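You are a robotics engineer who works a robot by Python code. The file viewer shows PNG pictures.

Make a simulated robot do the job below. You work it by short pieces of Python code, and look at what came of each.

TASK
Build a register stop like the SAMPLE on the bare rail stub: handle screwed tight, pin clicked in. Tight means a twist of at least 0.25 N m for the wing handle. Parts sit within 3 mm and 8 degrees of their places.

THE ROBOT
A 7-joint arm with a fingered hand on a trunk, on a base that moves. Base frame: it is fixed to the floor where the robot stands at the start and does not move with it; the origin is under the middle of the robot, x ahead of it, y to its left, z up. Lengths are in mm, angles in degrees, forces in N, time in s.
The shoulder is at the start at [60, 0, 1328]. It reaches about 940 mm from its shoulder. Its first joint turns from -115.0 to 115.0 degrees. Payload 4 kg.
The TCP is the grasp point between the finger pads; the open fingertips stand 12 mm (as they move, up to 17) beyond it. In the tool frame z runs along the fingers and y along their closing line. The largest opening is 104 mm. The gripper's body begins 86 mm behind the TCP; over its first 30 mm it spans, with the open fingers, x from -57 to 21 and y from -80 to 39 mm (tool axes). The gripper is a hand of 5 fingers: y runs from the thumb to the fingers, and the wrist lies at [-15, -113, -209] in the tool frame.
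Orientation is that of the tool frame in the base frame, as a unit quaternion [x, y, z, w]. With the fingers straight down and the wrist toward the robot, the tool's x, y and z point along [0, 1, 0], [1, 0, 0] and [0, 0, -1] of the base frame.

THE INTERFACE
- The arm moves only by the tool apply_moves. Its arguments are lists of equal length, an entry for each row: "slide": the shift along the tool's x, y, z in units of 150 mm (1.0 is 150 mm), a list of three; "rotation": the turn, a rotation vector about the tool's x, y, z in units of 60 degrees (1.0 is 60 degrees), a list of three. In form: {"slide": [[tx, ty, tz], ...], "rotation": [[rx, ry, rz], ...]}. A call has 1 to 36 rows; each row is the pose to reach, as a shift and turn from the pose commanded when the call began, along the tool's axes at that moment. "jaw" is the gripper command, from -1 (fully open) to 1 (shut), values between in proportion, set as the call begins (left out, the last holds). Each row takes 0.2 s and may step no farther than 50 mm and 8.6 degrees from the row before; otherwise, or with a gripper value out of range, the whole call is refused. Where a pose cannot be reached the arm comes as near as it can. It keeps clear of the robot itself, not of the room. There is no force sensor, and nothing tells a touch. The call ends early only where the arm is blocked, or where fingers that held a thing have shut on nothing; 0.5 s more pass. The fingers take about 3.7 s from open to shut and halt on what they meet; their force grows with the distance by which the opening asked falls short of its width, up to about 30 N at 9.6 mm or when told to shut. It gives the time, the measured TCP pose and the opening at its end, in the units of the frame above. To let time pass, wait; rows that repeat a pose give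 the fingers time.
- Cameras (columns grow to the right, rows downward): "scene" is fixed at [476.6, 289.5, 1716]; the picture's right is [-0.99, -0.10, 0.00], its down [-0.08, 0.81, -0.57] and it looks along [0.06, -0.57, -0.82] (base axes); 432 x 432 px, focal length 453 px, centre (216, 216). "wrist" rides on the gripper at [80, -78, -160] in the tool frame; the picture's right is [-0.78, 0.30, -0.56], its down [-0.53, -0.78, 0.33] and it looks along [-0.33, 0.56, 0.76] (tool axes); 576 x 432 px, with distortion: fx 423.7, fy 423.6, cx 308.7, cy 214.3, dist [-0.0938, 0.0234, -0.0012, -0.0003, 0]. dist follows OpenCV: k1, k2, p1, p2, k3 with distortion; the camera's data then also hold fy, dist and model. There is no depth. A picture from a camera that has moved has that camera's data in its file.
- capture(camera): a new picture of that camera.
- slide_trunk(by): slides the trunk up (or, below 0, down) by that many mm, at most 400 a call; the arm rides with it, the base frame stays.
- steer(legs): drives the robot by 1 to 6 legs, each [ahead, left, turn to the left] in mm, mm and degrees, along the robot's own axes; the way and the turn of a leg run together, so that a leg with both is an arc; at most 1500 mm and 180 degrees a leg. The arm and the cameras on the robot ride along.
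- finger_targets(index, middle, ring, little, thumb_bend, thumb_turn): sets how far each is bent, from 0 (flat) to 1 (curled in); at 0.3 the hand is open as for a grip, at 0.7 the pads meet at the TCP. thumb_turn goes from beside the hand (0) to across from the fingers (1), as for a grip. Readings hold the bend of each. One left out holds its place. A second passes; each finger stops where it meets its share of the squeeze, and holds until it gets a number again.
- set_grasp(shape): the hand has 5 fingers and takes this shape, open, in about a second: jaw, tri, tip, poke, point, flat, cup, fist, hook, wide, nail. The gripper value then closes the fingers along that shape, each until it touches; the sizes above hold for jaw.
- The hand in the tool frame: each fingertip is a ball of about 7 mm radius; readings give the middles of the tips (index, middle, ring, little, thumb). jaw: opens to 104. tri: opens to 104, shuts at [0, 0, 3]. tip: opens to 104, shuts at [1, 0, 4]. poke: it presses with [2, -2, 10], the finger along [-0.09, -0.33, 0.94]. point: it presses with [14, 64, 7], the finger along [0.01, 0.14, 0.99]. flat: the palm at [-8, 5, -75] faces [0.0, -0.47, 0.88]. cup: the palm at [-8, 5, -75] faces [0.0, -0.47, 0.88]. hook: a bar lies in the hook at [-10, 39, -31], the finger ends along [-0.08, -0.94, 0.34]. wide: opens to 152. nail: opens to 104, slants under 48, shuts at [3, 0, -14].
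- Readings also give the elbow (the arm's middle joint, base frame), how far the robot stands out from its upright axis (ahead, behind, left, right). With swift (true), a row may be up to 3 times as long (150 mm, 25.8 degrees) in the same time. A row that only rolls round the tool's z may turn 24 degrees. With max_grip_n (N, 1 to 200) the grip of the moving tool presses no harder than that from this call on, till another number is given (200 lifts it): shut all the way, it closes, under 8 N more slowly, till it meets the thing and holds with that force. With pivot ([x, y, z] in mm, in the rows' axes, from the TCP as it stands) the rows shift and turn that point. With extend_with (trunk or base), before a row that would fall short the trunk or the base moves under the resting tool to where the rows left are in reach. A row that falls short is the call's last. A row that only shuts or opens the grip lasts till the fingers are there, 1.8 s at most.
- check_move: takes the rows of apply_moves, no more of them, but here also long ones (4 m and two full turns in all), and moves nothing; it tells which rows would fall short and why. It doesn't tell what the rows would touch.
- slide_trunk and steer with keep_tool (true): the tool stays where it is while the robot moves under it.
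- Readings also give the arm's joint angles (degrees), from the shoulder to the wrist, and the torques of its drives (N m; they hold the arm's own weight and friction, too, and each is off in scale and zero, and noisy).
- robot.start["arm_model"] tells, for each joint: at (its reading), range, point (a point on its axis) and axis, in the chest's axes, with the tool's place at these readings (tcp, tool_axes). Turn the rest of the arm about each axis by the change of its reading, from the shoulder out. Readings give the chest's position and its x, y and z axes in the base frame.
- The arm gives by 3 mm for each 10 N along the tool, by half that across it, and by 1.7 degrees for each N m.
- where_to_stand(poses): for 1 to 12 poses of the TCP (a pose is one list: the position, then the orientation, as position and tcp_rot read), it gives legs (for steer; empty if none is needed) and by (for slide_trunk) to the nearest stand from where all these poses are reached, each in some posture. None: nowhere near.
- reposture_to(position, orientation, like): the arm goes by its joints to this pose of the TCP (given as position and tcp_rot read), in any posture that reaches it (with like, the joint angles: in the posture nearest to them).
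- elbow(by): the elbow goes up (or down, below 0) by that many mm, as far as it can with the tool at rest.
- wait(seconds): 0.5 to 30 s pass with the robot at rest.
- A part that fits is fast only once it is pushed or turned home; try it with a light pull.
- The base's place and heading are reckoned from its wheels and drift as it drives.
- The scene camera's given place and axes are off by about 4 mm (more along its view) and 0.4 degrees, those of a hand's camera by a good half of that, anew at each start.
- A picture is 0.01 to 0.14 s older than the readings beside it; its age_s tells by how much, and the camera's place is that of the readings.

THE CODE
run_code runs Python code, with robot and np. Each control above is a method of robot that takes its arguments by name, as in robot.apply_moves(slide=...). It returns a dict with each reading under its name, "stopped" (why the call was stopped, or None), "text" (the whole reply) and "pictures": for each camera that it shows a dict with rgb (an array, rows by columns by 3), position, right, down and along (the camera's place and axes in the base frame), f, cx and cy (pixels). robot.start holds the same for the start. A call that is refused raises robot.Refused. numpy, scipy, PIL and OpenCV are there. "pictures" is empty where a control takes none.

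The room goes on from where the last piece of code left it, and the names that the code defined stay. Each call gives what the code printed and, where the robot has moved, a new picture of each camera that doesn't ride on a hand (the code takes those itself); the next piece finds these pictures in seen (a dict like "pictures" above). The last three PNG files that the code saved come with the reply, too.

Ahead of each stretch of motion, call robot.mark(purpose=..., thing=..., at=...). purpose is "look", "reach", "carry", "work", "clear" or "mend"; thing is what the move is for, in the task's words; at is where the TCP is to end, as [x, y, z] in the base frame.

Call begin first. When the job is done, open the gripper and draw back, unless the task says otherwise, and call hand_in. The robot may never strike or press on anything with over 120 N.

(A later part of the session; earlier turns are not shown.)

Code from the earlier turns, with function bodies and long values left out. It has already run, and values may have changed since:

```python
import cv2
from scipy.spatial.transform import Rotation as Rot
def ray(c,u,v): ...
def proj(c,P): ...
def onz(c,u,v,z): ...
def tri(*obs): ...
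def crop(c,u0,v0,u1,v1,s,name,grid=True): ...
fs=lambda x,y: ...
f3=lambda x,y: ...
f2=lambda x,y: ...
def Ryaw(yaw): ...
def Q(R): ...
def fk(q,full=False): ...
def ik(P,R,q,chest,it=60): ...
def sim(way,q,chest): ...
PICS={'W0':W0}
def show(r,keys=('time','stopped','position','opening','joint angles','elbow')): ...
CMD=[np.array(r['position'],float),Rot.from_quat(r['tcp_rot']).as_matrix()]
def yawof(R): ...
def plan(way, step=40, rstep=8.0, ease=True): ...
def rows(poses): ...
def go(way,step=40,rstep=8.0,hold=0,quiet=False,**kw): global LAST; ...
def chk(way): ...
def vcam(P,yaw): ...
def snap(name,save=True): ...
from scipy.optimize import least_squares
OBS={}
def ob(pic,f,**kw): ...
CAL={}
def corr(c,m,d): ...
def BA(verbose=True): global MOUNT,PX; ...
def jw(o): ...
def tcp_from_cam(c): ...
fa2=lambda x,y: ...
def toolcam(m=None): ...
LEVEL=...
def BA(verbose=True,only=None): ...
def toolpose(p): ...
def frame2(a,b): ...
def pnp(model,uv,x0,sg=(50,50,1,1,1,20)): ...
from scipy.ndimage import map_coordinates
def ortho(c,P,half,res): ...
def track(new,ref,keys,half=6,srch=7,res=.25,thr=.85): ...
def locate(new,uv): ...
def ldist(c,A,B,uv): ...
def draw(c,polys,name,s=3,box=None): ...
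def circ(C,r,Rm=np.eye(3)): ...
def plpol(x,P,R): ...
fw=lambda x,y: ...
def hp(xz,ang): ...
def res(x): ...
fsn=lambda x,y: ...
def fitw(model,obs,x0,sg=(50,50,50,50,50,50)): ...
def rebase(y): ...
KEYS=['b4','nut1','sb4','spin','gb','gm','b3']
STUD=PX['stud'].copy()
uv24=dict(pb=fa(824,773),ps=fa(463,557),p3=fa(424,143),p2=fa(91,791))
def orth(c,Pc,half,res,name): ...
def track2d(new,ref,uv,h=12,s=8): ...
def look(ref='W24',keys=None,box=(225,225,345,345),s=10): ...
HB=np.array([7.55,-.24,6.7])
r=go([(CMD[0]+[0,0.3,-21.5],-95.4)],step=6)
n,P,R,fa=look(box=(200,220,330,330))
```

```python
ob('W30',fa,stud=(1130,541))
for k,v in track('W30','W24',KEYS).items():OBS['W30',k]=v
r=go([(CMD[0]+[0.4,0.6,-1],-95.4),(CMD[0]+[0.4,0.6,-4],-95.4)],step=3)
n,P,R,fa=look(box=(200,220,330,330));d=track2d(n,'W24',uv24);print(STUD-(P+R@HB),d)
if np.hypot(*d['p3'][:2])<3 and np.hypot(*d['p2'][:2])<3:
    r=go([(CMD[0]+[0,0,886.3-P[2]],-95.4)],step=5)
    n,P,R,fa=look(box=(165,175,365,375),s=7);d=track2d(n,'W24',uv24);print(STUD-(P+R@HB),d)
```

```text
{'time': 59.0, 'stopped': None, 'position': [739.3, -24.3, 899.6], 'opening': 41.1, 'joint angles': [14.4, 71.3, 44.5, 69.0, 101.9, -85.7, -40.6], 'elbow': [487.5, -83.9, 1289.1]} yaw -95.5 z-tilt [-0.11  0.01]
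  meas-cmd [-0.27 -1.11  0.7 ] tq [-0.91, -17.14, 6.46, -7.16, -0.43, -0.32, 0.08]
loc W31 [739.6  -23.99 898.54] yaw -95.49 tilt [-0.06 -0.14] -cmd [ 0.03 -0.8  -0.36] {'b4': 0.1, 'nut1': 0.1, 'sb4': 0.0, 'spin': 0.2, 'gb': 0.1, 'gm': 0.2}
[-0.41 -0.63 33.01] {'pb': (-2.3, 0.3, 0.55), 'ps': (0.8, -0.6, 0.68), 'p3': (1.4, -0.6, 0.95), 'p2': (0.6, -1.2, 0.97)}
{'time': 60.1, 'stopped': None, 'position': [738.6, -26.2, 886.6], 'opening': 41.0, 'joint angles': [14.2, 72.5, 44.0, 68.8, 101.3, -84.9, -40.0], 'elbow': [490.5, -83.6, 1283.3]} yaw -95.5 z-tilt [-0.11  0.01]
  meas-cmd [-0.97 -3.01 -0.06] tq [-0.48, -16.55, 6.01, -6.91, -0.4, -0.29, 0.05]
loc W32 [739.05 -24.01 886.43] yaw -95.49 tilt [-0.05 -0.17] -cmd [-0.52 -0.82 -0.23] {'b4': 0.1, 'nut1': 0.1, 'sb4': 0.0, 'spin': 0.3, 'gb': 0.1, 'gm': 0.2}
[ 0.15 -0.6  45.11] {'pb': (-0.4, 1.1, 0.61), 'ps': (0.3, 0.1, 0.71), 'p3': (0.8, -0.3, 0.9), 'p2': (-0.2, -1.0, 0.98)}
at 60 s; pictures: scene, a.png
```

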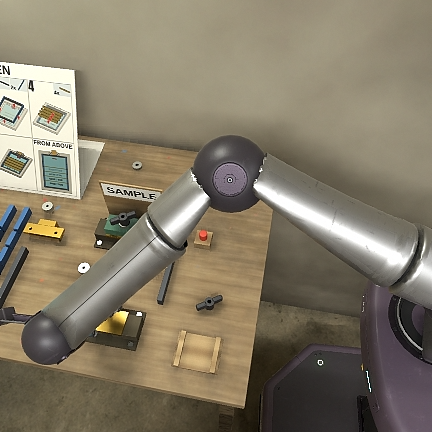

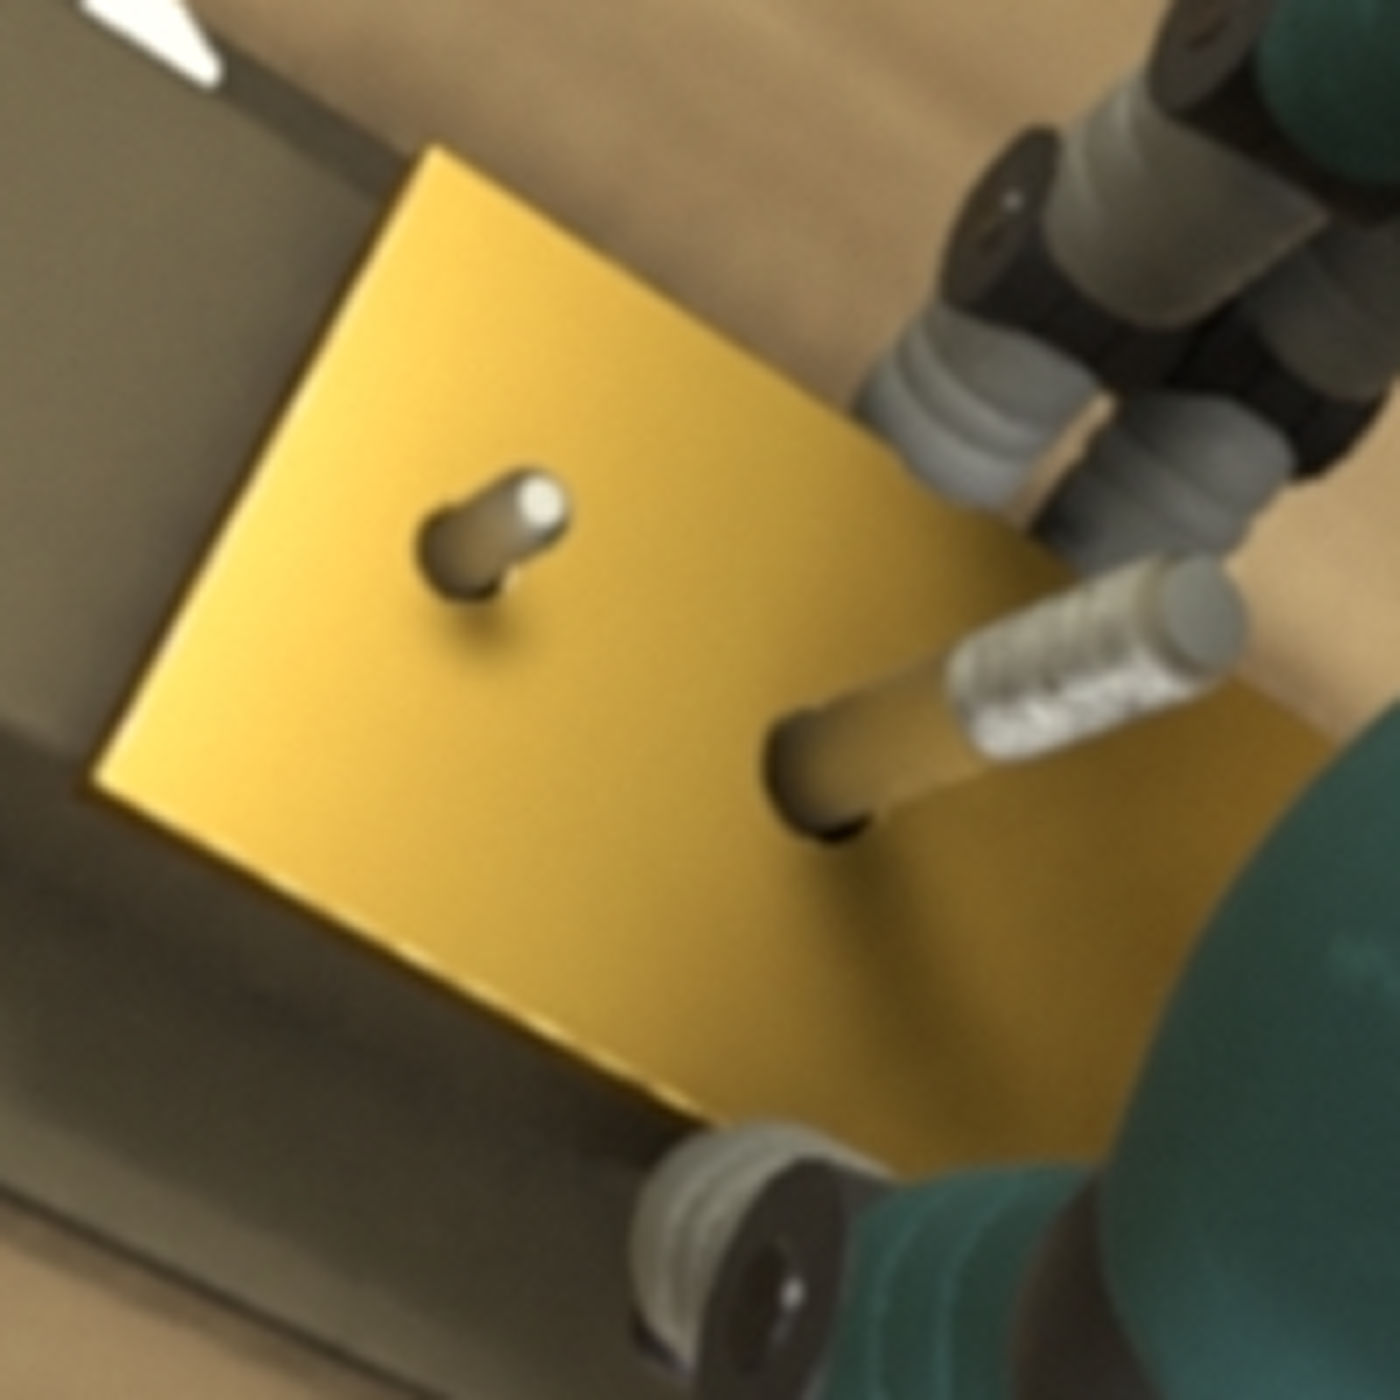

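```python
ob('W32',fa,stud=(1204,613),dow=(541,501))
for k,v in track('W32','W24',KEYS).items():OBS['W32',k]=v
gdir=(PX['gs']-PX['gb'])*[1,1,0];gdir/=np.linalg.norm(gdir);gy=np.degrees(np.arctan2(gdir[1],gdir[0]))-90;G=PX['gm']-12*gdir;print(G,gy,np.linalg.norm(PX['gs']-PX['gm']),np.linalg.norm(PX['gb']-PX['gm']))
way=[(CMD[0]+[0,0,35],-95.4),((725,-32,960),-97),((590,-190,985),-120),((G[0]+5,G[1]+25,950),gy+3),((G[0],G[1],915),gy)]
chk(way+[((G[0],G[1],862),gy)])
robot.mark(purpose='clear',thing='yellow plate',at=[725,-32,960])
r=go([(CMD[0]+[0,0,-0.5],-95.4)],jaw=jw(60),quiet=True)
n,P,R,fa=look(box=(165,175,365,375),s=5);print(track2d(n,'W24',uv24))
robot.mark(purpose='reach',thing='green block',at=[G[0],G[1],862])
r=go(way)
c=snap('G1');fb=crop(c,150,180,380,410,6,'b.png')
```

```text
[ 549.77 -407.14  869.67] -144.00920392884166 28.22554014883933 45.6026080678236
5 every row is in reach
fingertips at the last pose, as now bent (base frame): [[531.0, -432.0, 859.0], [521.0, -418.0, 859.0], [539.0, -386.0, 928.0], [533.0, -375.0, 934.0], [574.0, -391.0, 860.0]]
loc W33 [738.13 -23.88 885.67] yaw -95.49 tilt [-0.04 -0.17] -cmd [-1.43 -0.69 -0.5 ] {'b4': 0.1, 'nut1': 0.1, 'sb4': 0.0, 'spin': 0.1, 'gb': 0.1, 'gm': 0.1}
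{'pb': (-1.4, -0.6, 0.64), 'ps': (-1.3, -0.8, 0.72), 'p3': (-0.6, -1.7, 0.9), 'p2': (-1.7, -2.1, 0.98)}
{'time': 65.8, 'stopped': None, 'position': [547.1, -409.2, 915.2], 'opening': 61.2, 'joint angles': [54.9, 65.6, 35.2, 70.7, 112.8, -82.7, -39.5], 'elbow': [352.0, -261.5, 1318.5]} yaw -144.0 z-tilt [-0.26  0.  ]
  meas-cmd [-2.67 -2.06  0.2 ] tq [-0.77, -16.15, 5.01, -7.01, -0.24, -0.42, 0.09]
at 66 s; pictures: scene, a.png, w.png, b.png
```

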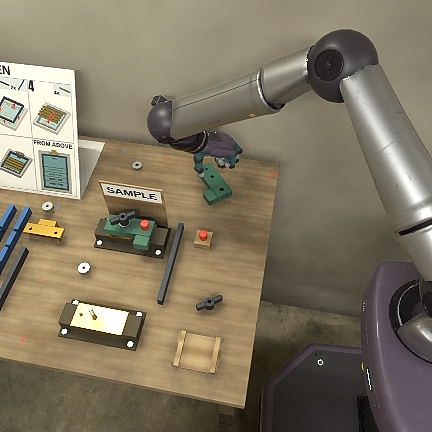

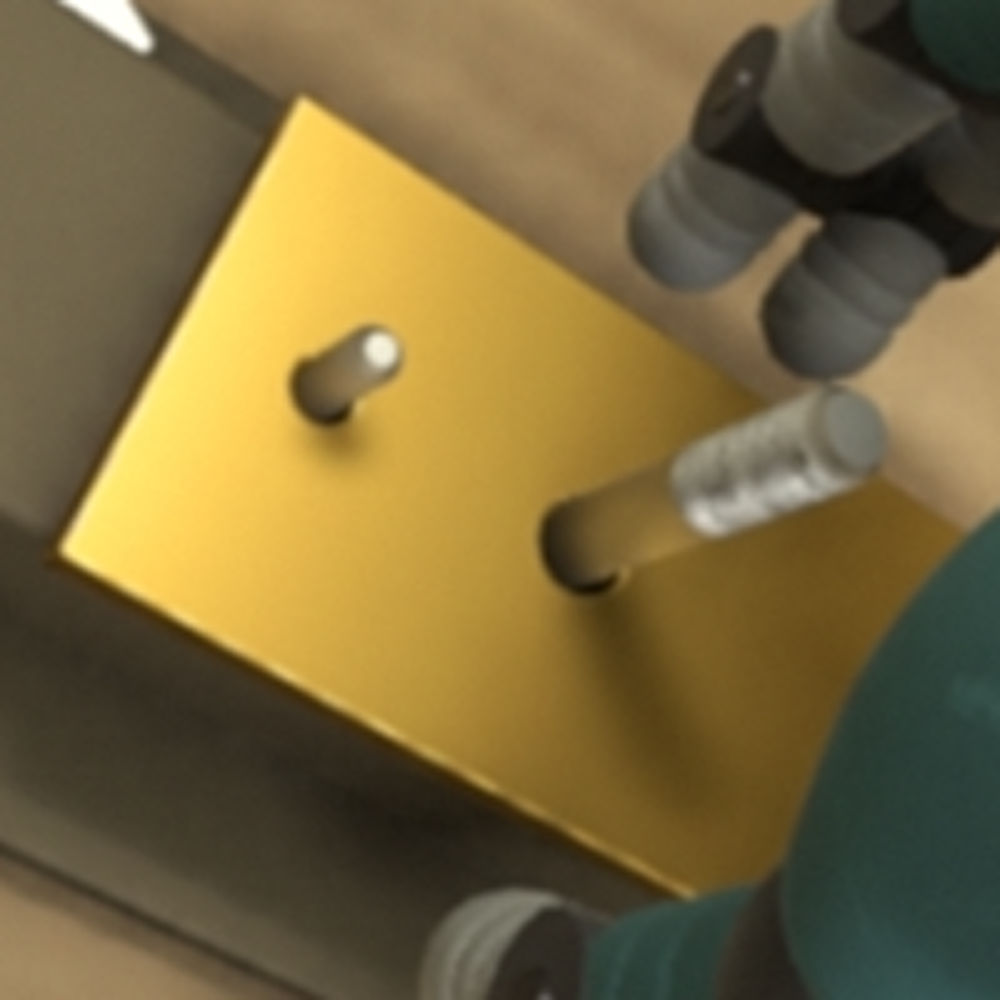

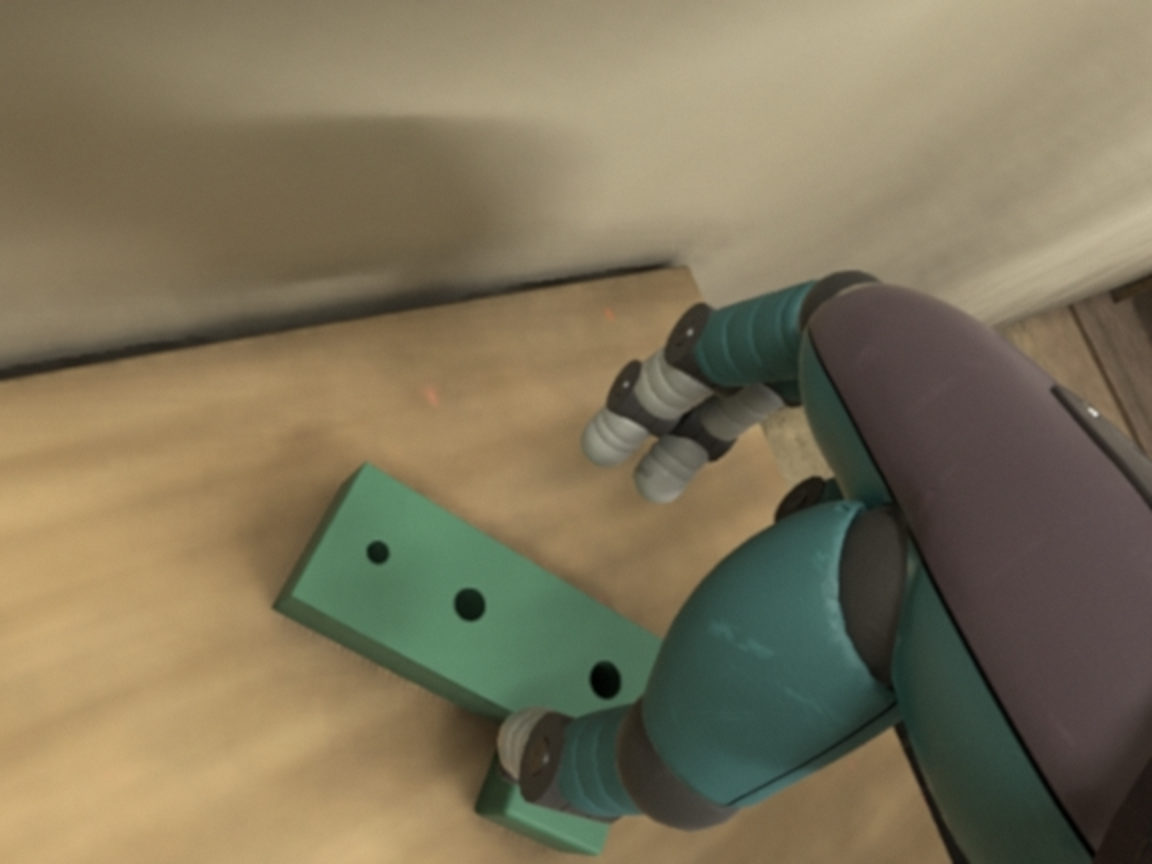

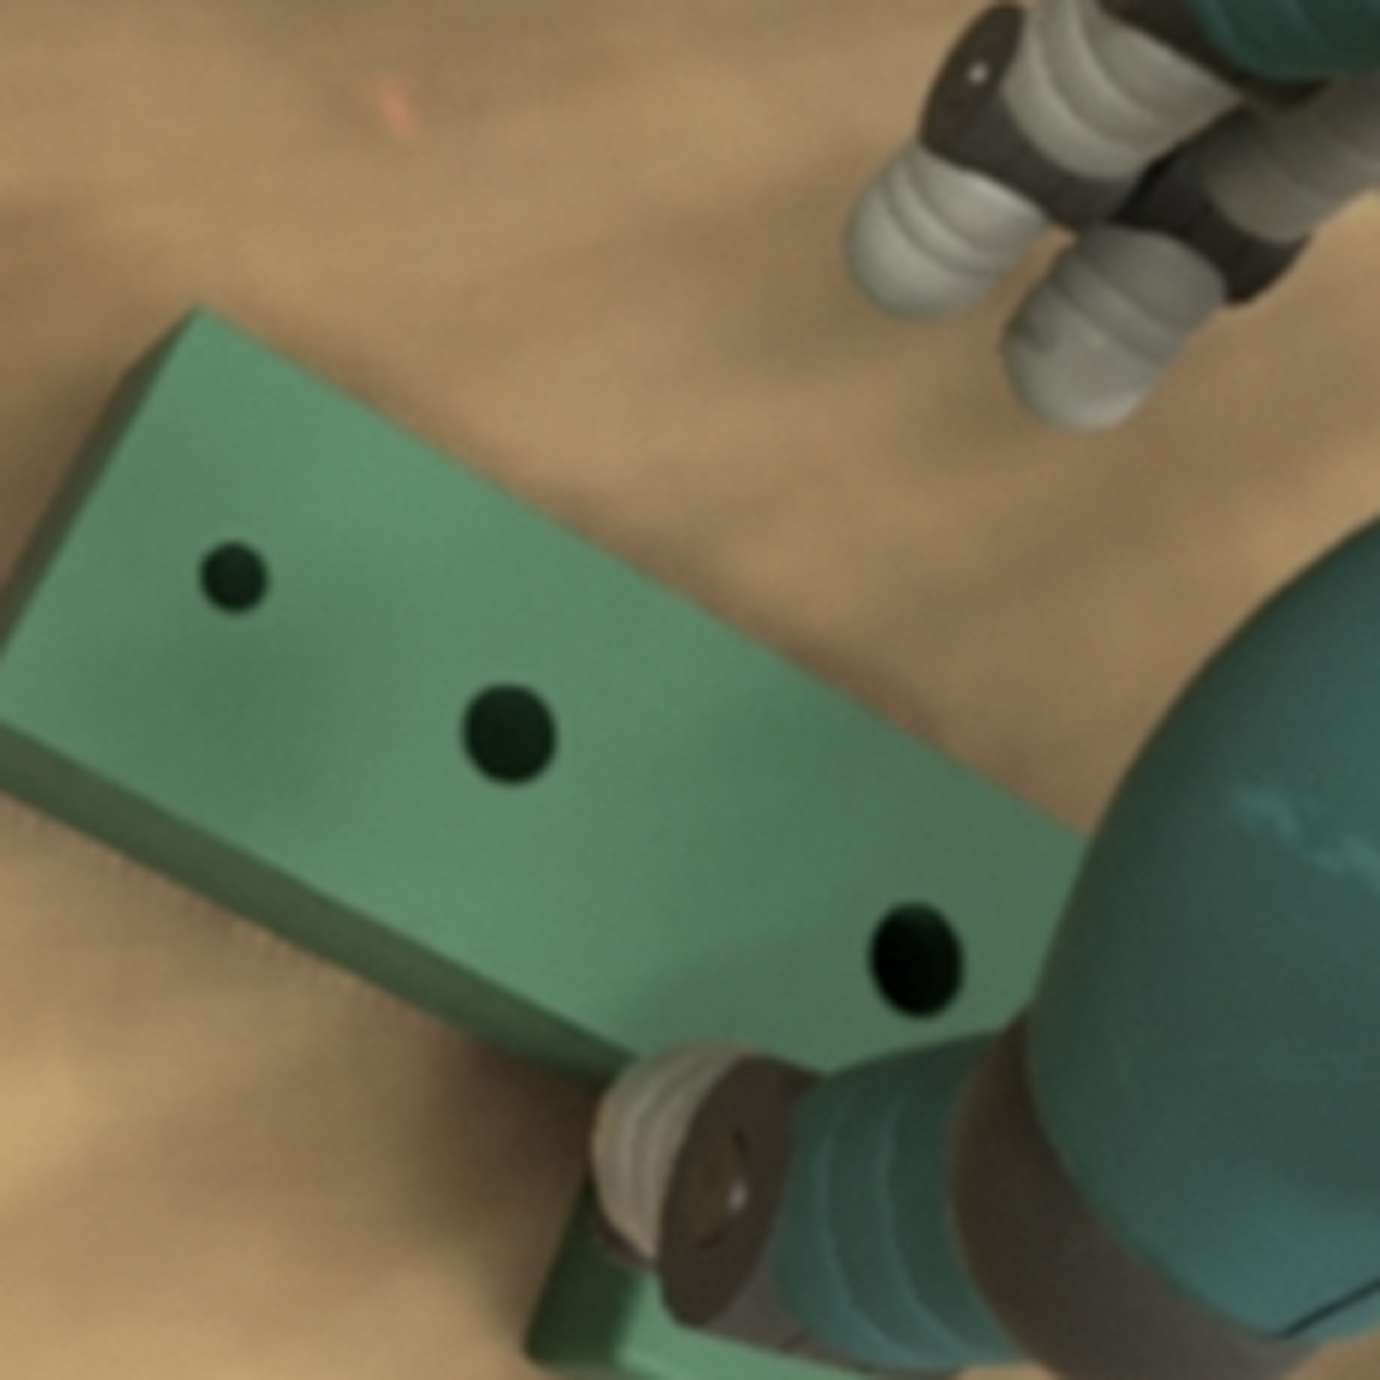

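```python
def blob(c,uv,r=14,dark=True):
    u,v=uv;g=c['rgb'].astype(float).mean(2);u0,v0=int(round(u))-r,int(round(v))-r
    a=cv2.resize(g[v0:v0+2*r+1,u0:u0+2*r+1],None,fx=8,fy=8,interpolation=cv2.INTER_CUBIC)
    ci=a[8*r+4,8*r+4];bg=np.median(np.r_[a[0],a[-1],a[:,0],a[:,-1]]);m=((a<(ci+bg)/2) if dark else (a>(ci+bg)/2)).astype(np.uint8)
    n,l=cv2.connectedComponents(m);yy,xx=np.nonzero(l==l[8*r+4,8*r+4])
    return (u0+(xx.mean()+.5)/8-.5,v0+(yy.mean()+.5)/8-.5)
for k,a in dict(gs=(235,576),gm=(509,734),gb=(916,960)).items():OBS['G1',k]=blob(PICS['G1'],fb(*a));print(OBS['G1',k],fb(*a))
ob('G1',fb,g1=(199,302),red5=(395,105));ob('G1',f2,g2=(290,596),tc2=(688,266))
ob('W1',f2,g2=(660,313),red5=(658,459));ob('W0',f2,g1=(591,351),g2=(583,303),red5=(578,408))
LEVEL[4]+=['g1','g2'];LEVEL[3].append('red5')
BA(only=['G1','gs','gm','gb','g1','g2','red5','stud','dow','wash','pin'])
F=frame2(PX['gb'],PX['gs']);GM={k:F.T@(PX[k]-PX['gm'])*[1,1,0] for k in ['gs','gm','gb','g1','g2']};print(GM)
print('tab',F.T@(onz(CAL['W1'],*f2(551,305),PX['gm'][2])-PX['gm']),F.T@(onz(CAL['W1'],*f2(492,263),PX['gm'][2])-PX['gm']))
gdir=F[:,0];gy=np.degrees(np.arctan2(gdir[1],gdir[0]))-90;G=PX['gm']-12*gdir;print(G,gy)
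P,R=toolpose('G1');print(P,yawof(R),P-CMD[0])
CMD[0]=CMD[0]+(P-CMD[0])*0.7
r=go([((G[0],G[1],890),gy),((G[0],G[1],G[2]-6),gy)],step=20)
c=snap('G2');fb=crop(c,180,170,380,400,6,'b.png')
```

```text
(np.float64(188.46301815490105), np.float64(275.9330002337541)) (188.75, 275.5833333333333)
(np.float64(234.39709388680424), np.float64(301.94991987179486)) (234.41666666666669, 301.9166666666667)
(np.float64(302.2383897418004), np.float64(339.7993719469644)) (302.25, 339.58333333333337)
mount [ 0.48  0.01 -1.42 -0.    0.21 -0.09] sd [0.61 0.55 0.94 0.08 0.08 0.1 ]
G1 [-0.41  0.32 -0.15 -0.    0.   -0.01]
dow [774.5  -27.55 895.7 ] [0.61 0.57 1.02]
g1 [ 565.21 -462.83  869.34] [0.86 0.87 1.13]
g2 [ 597.95 -439.2   869.65] [0.81 0.81 1.12]
gb [ 530.2  -379.98  869.53] [0.72 0.73 1.08]
gm [ 556.98 -417.07  869.48] [0.76 0.77 1.09]
gs [ 573.58 -439.82  869.59] [0.81 0.82 1.12]
pin [ 557.73 -238.97  886.21] [0.6  0.65 1.13]
red5 [ 527.26 -478.02  849.5 ] [0.88 0.9  1.1 ]
stud [746.58 -25.12 925.04] [0.58 0.54 0.99]
wash [ 752.03 -445.87  857.35] [1.56 1.13 1.6 ]
big {}
{'gs': array([28.17, -0.09, -0.  ]), 'gm': array([0., 0., 0.]), 'gb': array([-45.74,  -0.09,  -0.  ]), 'g1': array([41.88, 20.2 ,  0.  ]), 'g2': array([ 41.97, -20.18,  -0.  ])}
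tab [-31.16 -20.47   0.  ] [-61.42 -41.92   0.  ]
[ 549.94 -407.35  869.48] -144.05675627416508
[ 548.75 -409.87  913.73] -144.0816077922027 [-1.01 -2.73 -1.27]
{'time': 67.2, 'stopped': None, 'position': [548.8, -408.0, 863.8], 'opening': 61.2, 'joint angles': [53.6, 71.1, 33.5, 68.7, 110.9, -79.7, -37.1], 'elbow': [365.5, -267.4, 1291.5]} yaw -144.0 z-tilt [-0.26  0.  ]
  meas-cmd [-1.14 -0.65  0.32] tq [-0.13, -16.49, 4.6, -6.14, -0.28, -0.27, 0.09]
at 67 s; pictures: scene, w.png, b.png
```

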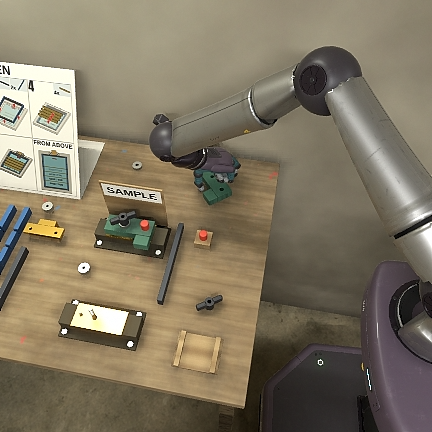

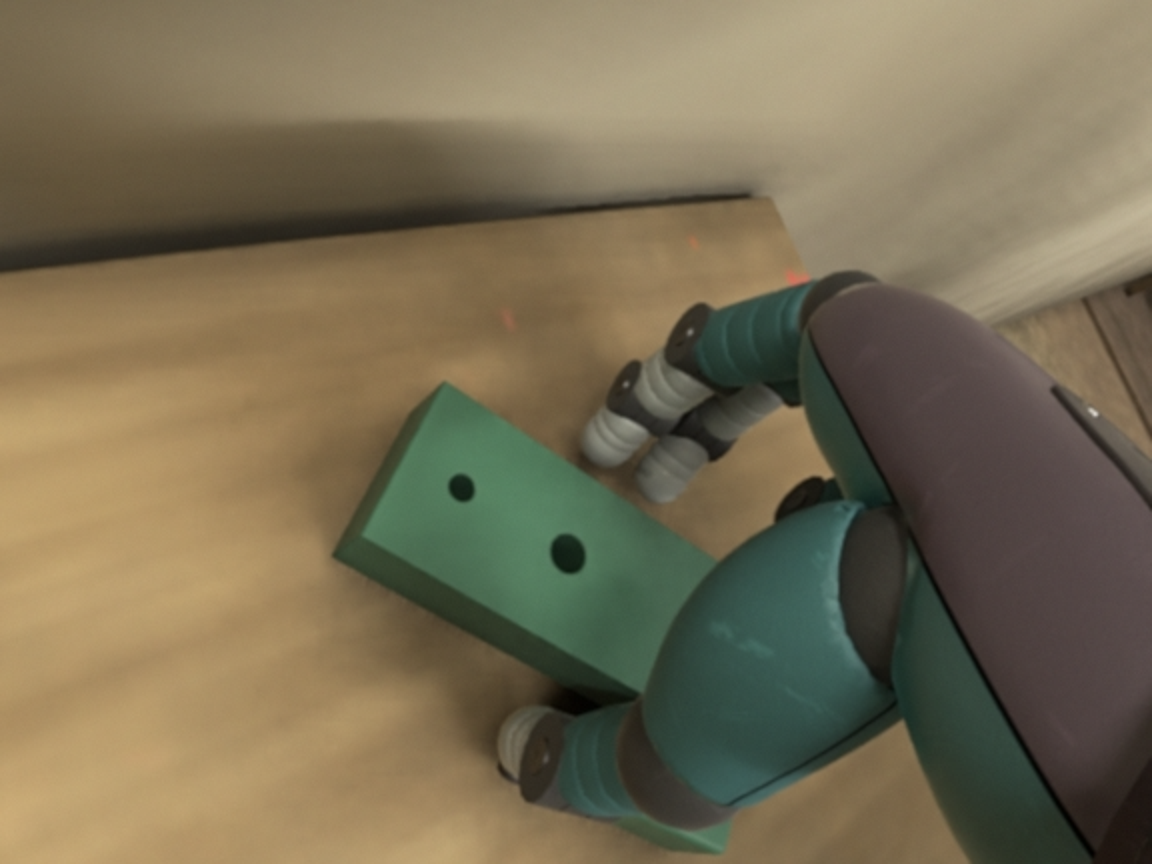

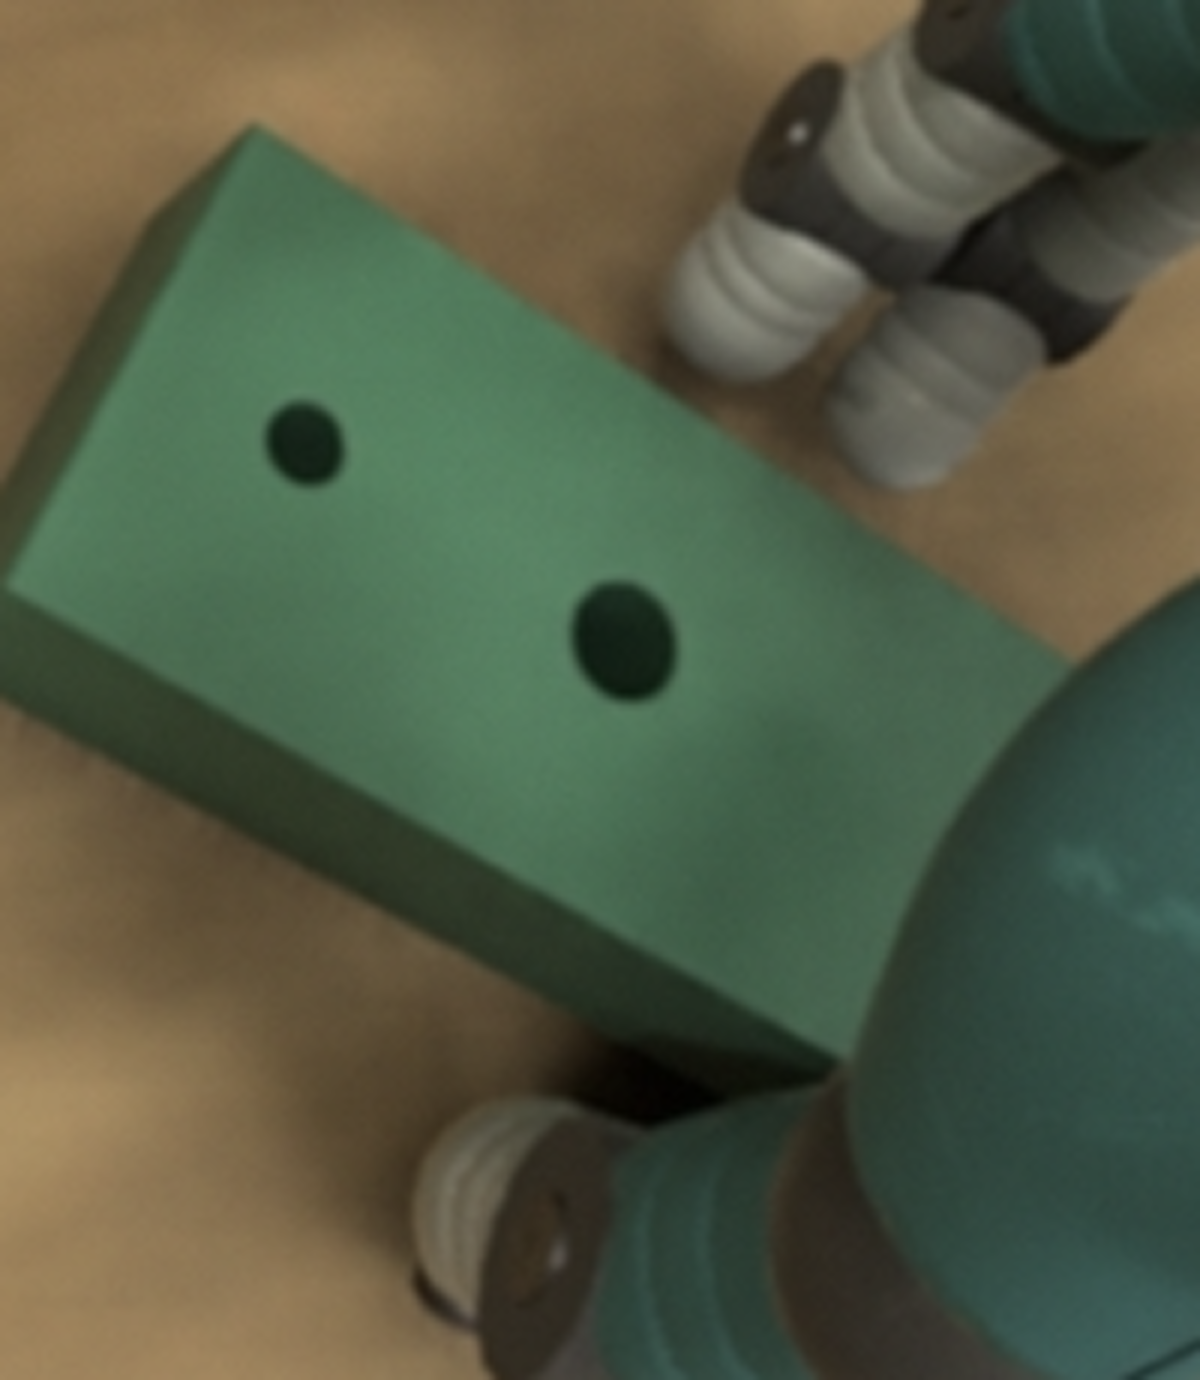

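```python
for k,a in dict(gs=(305,444),gm=(625,642)).items():OBS['G2',k]=blob(PICS['G2'],fb(*a))
ob('G2',fb,g1=(255,121),g2=(3,584),red5=(444,-63));ob('G2',f2,g3=(332,553),tc2=(770,197),red5=(508,319));ob('G1',f2,g3=(272,606))
r=go([(CMD[0]+[0.5,0.3,0],gy)],jaw=jw(30),max_grip_n=25,hold=2);print(r['fingertips'])
c=snap('G3',False)
uvG={k:OBS['G2',k] for k in ['gs','gm','g1','g2','g3']}
print(track2d('G3','G2',uvG))
robot.mark(purpose='carry',thing='green block',at=[735,-24,899])
r=go([(CMD[0]+[0,0,30],gy)],step=15);print(r['fingertips'])
c=snap('G4');print(track2d('G4','G2',uvG))
BA(only=['G1','G2','gs','gm','gb','g1','g2','g3','stud','dow'])
F=frame2(PX['gb'],PX['gs']);GM={k:F.T@(PX[k]-PX['gm'])*[1,1,0] for k in ['gs','gm','gb','g1','g2']};print(GM,F.T@(PX['g3']-PX['gm']))
P,R=toolpose('G2');print(R.T@(PX['gm']-P),np.degrees(Rot.from_matrix(R.T@F).as_rotvec()))
```

```text
{'time': 69.1, 'stopped': None, 'position': [550.2, -408.3, 863.7], 'opening': 34.1, 'joint angles': [53.4, 71.2, 33.5, 68.6, 110.9, -79.8, -37.0], 'elbow': [367.0, -267.1, 1292.3]} yaw -144.0 z-tilt [-0.41 -0.05]
  meas-cmd [-0.24 -1.25  0.22] tq [-1.08, -16.81, 6.09, -7.23, -0.16, 0.05, 0.0]
[[8.9, 23.4, 4.2], [-8.8, 23.6, 4.4], [-24.5, -7.2, -64.0], [-35.9, -7.6, -69.0], [0.3, -25.5, 2.6]]
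{'gs': (-0.7, -0.4, 0.99), 'gm': (-0.4, -0.6, 0.99), 'g1': (-0.8, -0.6, 0.98), 'g2': (-0.8, -0.1, 1.0), 'g3': (-0.7, -0.2, 1.0)}
{'time': 70.3, 'stopped': None, 'position': [550.3, -405.8, 894.8], 'opening': 33.9, 'joint angles': [54.1, 67.6, 34.5, 70.4, 112.1, -81.5, -38.0], 'elbow': [354.0, -262.9, 1310.7]} yaw -144.0 z-tilt [-0.41 -0.05]
  meas-cmd [-0.14  1.25  1.32] tq [0.35, -19.65, 5.72, -8.52, -0.6, -0.83, 0.07]
[[8.2, 23.8, 3.3], [-8.5, 23.9, 3.7], [-24.9, -5.2, -64.4], [-36.8, -5.3, -70.4], [0.3, -25.5, 2.6]]
{'gs': (0.6, -0.7, 0.99), 'gm': (-0.6, 1.2, 0.99), 'g1': (1.8, -1.4, 0.89), 'g2': (0.1, -1.7, 0.95), 'g3': (-0.6, -2.6, 0.98)}
mount [ 0.44 -0.01 -1.53 -0.01  0.21 -0.07] sd [0.6  0.55 0.93 0.08 0.08 0.09]
G1 [-0.78  0.25 -0.39 -0.    0.   -0.  ]
G2 [ 0.76  0.11  0.7  -0.    0.   -0.  ]
dow [774.54 -27.56 895.66] [0.61 0.57 1.02]
g1 [ 565.03 -462.91  869.23] [0.79 0.78 1.11]
g2 [ 597.65 -439.39  869.61] [0.74 0.72 1.11]
g3 [ 596.79 -439.96  849.52] [1.38 0.77 3.74]
gb [ 529.99 -380.08  869.43] [0.67 0.65 1.07]
gm [ 556.8  -417.11  869.4 ] [0.71 0.68 1.08]
gs [ 573.36 -439.9   869.51] [0.74 0.72 1.1 ]
stud [746.6  -25.11 925.  ] [0.58 0.54 0.99]
big {}
{'gs': array([28.17, -0.03, -0.  ]), 'gm': array([0., 0., 0.]), 'gb': array([-45.72,  -0.03,  -0.  ]), 'g1': array([41.91, 20.21,  0.  ]), 'g2': array([ 42.02, -20.  ,  -0.  ])} [ 41.97 -18.97  19.88]
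[11.29  0.45 -4.72] [0.23 0.13 0.01]
at 70 s; pictures: scene, w.png
```

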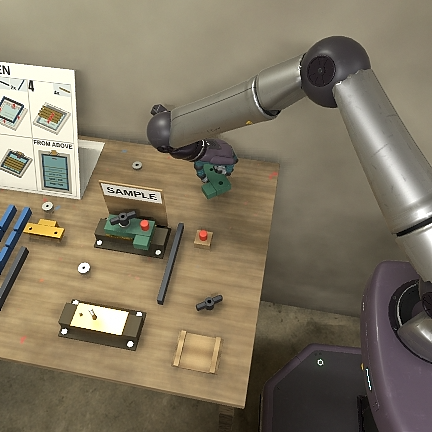

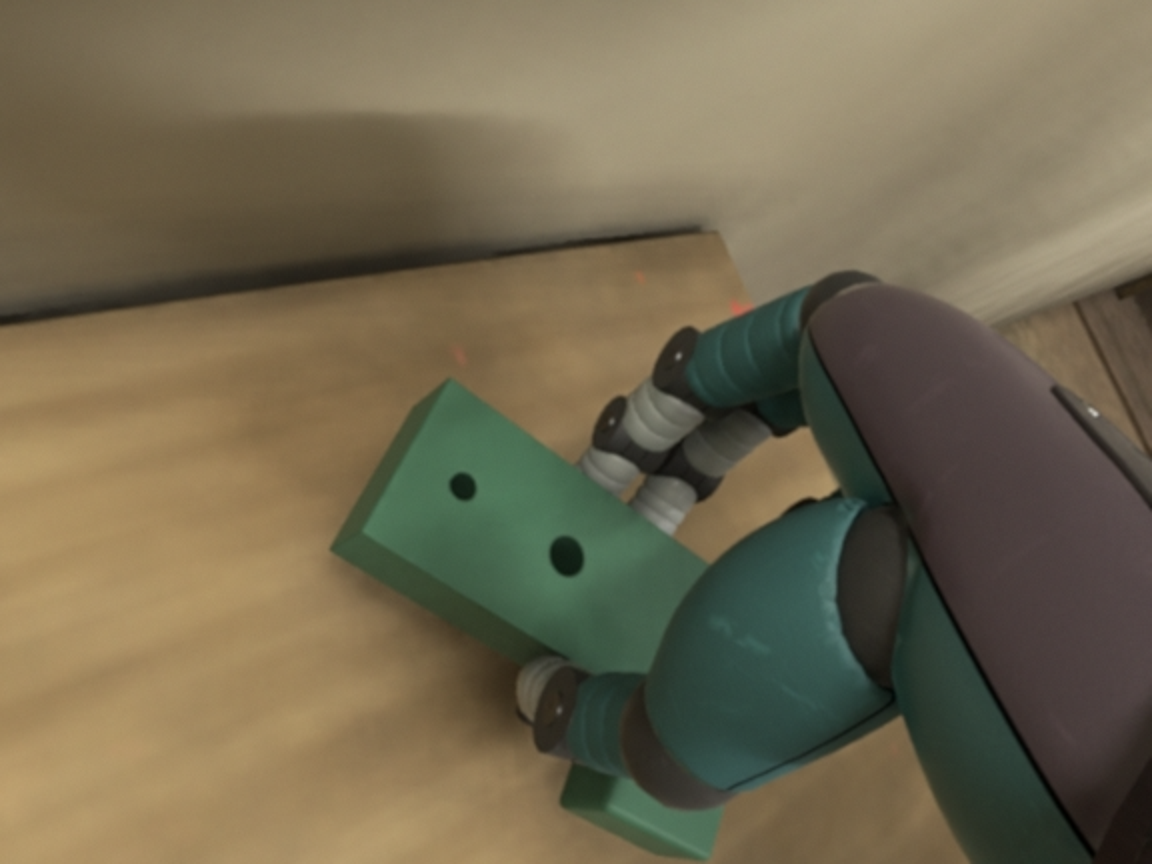

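```python
GM['g3']=np.array([42.0,-20.0,20.0]);GM['g3']=F.T@(PX['g3']-PX['gm'])
def gpose(n):
    d=track2d(n,'G2',uvG,h=10,s=12);uv={k:(uvG[k][0]+d[k][0],uvG[k][1]+d[k][1]) for k in uvG}
    for k in ['gs','gm']:uv[k]=blob(PICS[n],uv[k])
    return pnp(GM,uv,[11,0,-5,0,0,0],sg=(50,50,5,10,10,20)),d
print(gpose('G2')[0]);print(gpose('G4')[0])
r=go([((553,-385,945),gy+3),((585,-190,975),-118),((690,-40,965),-97),((735.3,-24,950),-94.8)],step=35)
print(r['fingertips'])
c=snap('G5');P,R=locate('G5',track('G5','W24',KEYS));print(gpose('G5'))
fb=crop(c,155,170,385,432,5,'b.png')
```

```text
(array([11.24,  0.53, -4.47,  1.07,  0.18,  0.17]), array([-0.1, -0. , -0.1, -0.1,  0.3, -0.1, -0. , -0. , -0. ,  0.2]))
(array([11.39, -0.06, -4.67,  0.05,  1.83,  1.12]), array([-0.1,  0. ,  0. , -0.4,  0.4,  0.2, -0.1,  0. , -0.3,  0.1]))
{'time': 74.8, 'stopped': None, 'position': [733.2, -24.2, 949.3], 'opening': 33.3, 'joint angles': [16.3, 65.4, 46.9, 72.4, 103.8, -88.1, -42.4], 'elbow': [473.2, -90.2, 1326.5]} yaw -94.59 z-tilt [ 0.23 -0.01]
  meas-cmd [-2.1 -0.2 -0.7] tq [0.32, -19.17, 7.47, -8.35, -0.72, -0.61, 0.03]
[[8.2, 24.2, 3.8], [-8.5, 23.9, 3.7], [-24.9, -5.2, -64.4], [-36.8, -5.3, -70.4], [0.3, -25.5, 2.6]]
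loc G5 [734.31 -23.58 949.39] yaw -94.65 tilt [0.19 0.05] -cmd [-0.99  0.42 -0.61] {'b4': 0.0, 'nut1': 0.1, 'sb4': 0.1, 'spin': 0.1}
((array([11.15,  0.03, -4.52, -0.1 ,  2.16, -0.4 ]), array([-0. , -0.1,  0.2, -0.4,  0.3,  0.5, -0.1,  0.1, -0.4, -0. ])), {'gs': (0.4, 1.1, 0.98), 'gm': (-0.4, 1.3, 0.97), 'g1': (0.6, -0.6, 0.87), 'g2': (0.7, 1.6, 0.82), 'g3': (-0.2, 0.3, 0.91)})
at 75 s; pictures: scene, w.png, b.png
```

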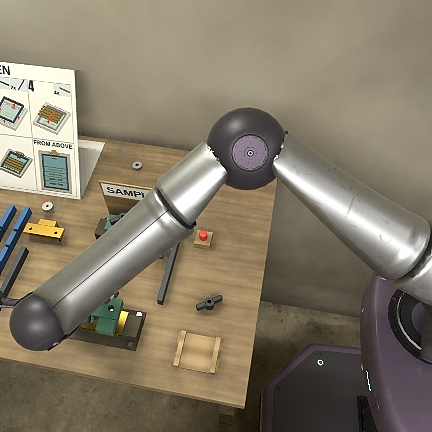

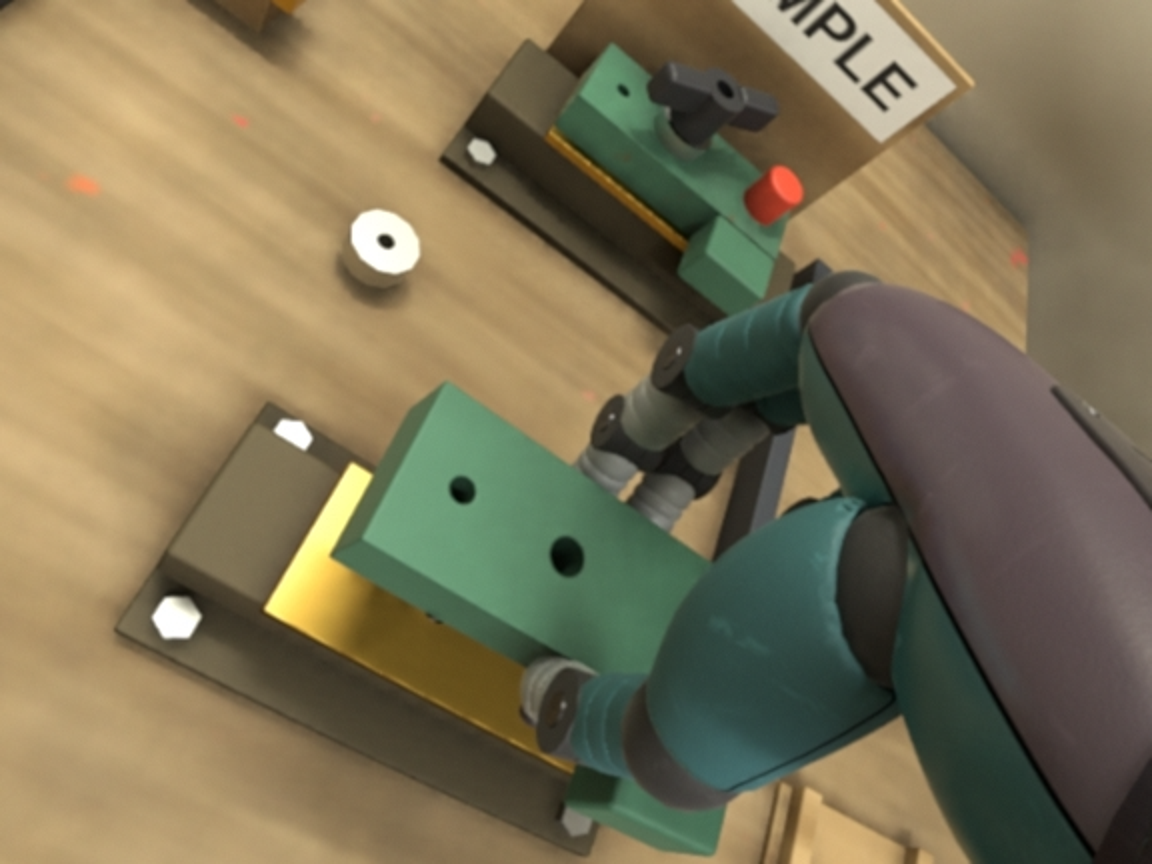

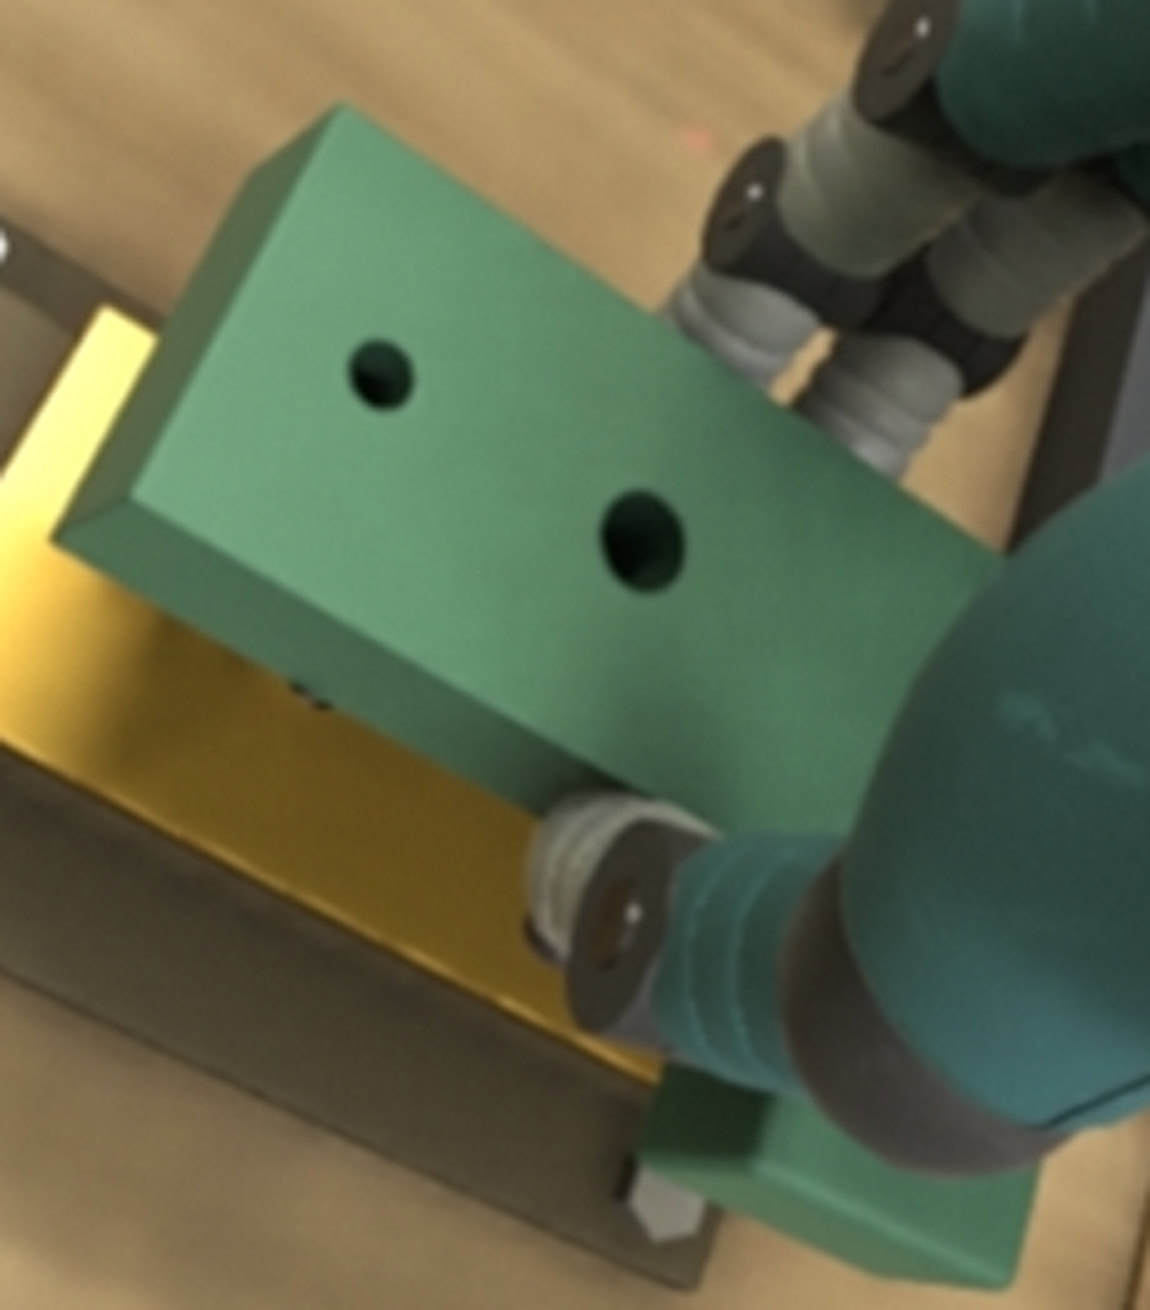

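```python
from scipy.ndimage import gaussian_filter
def edgepts(c,cam,P3,T3,w=3.0):
    uv=proj(cam,P3);d=proj(cam,P3+T3*0.2)-uv;d/=np.linalg.norm(d,axis=1)[:,None];nrm=np.c_[-d[:,1],d[:,0]]
    s=np.arange(-w,w+.01,.1);im=gaussian_filter(c['rgb'].astype(float),(.6,.6,0))
    U=uv[:,None,:]+s[None,:,None]*nrm[:,None,:]
    I=np.stack([map_coordinates(im[...,k],[U[...,1],U[...,0]],order=3,mode='nearest') for k in range(3)],-1)
    g=np.linalg.norm(np.gradient(I,axis=1),axis=2)*10;i=g.argmax(1)
    ok=(i>1)&(i<len(s)-2)&(g.max(1)>6)&(uv[:,1]<429)&(uv[:,1]>2)
    return uv+s[i][:,None]*nrm,nrm,ok
def seg(a,b,n): a=np.array(a,float);b=np.array(b,float);return np.linspace(a,b,n),np.tile((b-a)/np.linalg.norm(b-a),(n,1))
def arc(C,r,n,a0=0,a1=360):
    a=np.radians(np.linspace(a0,a1,n,endpoint=False));return np.array(C)+np.c_[r*np.cos(a),r*np.sin(a),0*a],np.c_[-np.sin(a),np.cos(a),0*a]
def cat(L): return np.vstack([a for a,b in L]),np.vstack([b for a,b in L])
def gmodel(D):
    yf,xe,yt,xb,yb,ty,tx0,tx1,r1,r2=D
    return cat([seg((39,yf,0),(-22,yf,0),24),seg((xe,-17,0),(xe,17,0),12),seg((39,yt,0),(9,yt,0),12),seg((xb,-17,20),(xb,17,20),14),seg((39,yb,20),(2,yb,20),16),
      seg((-35,ty,20),(-57,ty,20),10),seg((tx0,-40,20),(tx0,-36,20),3),seg((tx1,-40,0),(tx1,-35,0),5),seg((tx1,ty,3),(tx1,ty,17),6),arc((0,0,0),r1,24),arc((28.15,0,0),r2,16)])
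def efit(n,model,D,x0,freeD=False,sgx=(9,9,9,9,9,9),its=(4,2.5,2)):
    t=toolcam();x=np.array(x0,float);D=np.array(D,float);D0=D.copy();x0=x.copy()
    for w in its:
        Pm,Tm=model(D);Rm=Rot.from_rotvec(np.radians(x[3:])).as_matrix();e,nr,ok=edgepts(PICS[n],t,Pm@Rm.T+x[:3],Tm@Rm.T,w)
        def res(z):
            Dd=z[6:] if freeD else D;Rm=Rot.from_rotvec(np.radians(z[3:6])).as_matrix()
            return np.r_[(((proj(t,model(Dd)[0]@Rm.T+z[:3])-e)*nr).sum(1))[ok]/.25,(z[:6]-x0)/np.array(sgx),(Dd-D0)/3]
        s=least_squares(res,np.r_[x,D] if freeD else x,loss='cauchy',f_scale=1.5);x=s.x[:6]
        if freeD:D=s.x[6:]
    sd=np.sqrt(np.diag(np.linalg.pinv(s.jac.T@s.jac)))[:6]
    print(n,'pose',x,'sd',sd,'n',ok.sum(),'/',len(ok),'med',round(float(np.median(np.abs(s.fun[:ok.sum()]))*.25),2),D if freeD else '')
    return x,D
D0=[20.1,42,-20.1,42,-20.1,-42,-31.5,-61.5,4.6,3.2]
def relpose(n,O,F):
    P,R=toolpose(n);return np.r_[R.T@(O-P),np.degrees(Rot.from_matrix(R.T@F).as_rotvec())]
def efitD(n,model,D,x):
    t=toolcam();D=np.array(D,float);Rm=Rot.from_rotvec(np.radians(x[3:])).as_matrix();D0=D.copy()
    for w in (4,2.5):
        Pm,Tm=model(D);e,nr,ok=edgepts(PICS[n],t,Pm@Rm.T+x[:3],Tm@Rm.T,w)
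        s=least_squares(lambda d:np.r_[(((proj(t,model(d)[0]@Rm.T+x[:3])-e)*nr).sum(1))[ok]/.25,(d-D0)/5],D,loss='soft_l1');D=s.x
    print(n,D,np.median(np.abs(s.fun))*.25);return D
efitD('G1',gmodel,D0,relpose('G1',PX['gm'],F))
xg=relpose('G2',PX['gm'],F);GD=efitD('G2',gmodel,D0,xg);print(xg)
for n in ['G2','G3','G4','G5']:x,_=efit(n,gmodel,GD,xg)
XG=x
```

```text
G1 [ 19.94  41.96 -19.75  42.11 -19.63 -43.51 -30.63 -60.95   4.4    2.89] 0.09448324584278357
G2 [ 20.04  41.93 -19.89  42.1  -19.7  -43.76 -32.08 -61.18   4.46   2.95] 0.09844828384047094
[11.29  0.45 -4.72  0.23  0.13  0.01]
G2 pose [11.3   0.44 -4.78  0.28  0.21 -0.02] sd [0.03 0.04 0.08 0.09 0.08 0.04] n 138 / 142 med 0.09 
G3 pose [11.78  0.3  -5.34  0.31  0.16 -0.29] sd [0.03 0.04 0.08 0.09 0.08 0.04] n 136 / 142 med 0.1 
G4 pose [11.45 -0.32 -4.98 -0.9   2.33  1.17] sd [0.03 0.04 0.08 0.1  0.08 0.04] n 135 / 142 med 0.1 
G5 pose [11.33 -0.47 -5.03 -0.72  2.55 -0.28] sd [0.04 0.05 0.1  0.11 0.1  0.05] n 138 / 142 med 0.16
at 75 s; pictures: none, as the robot has not moved
```

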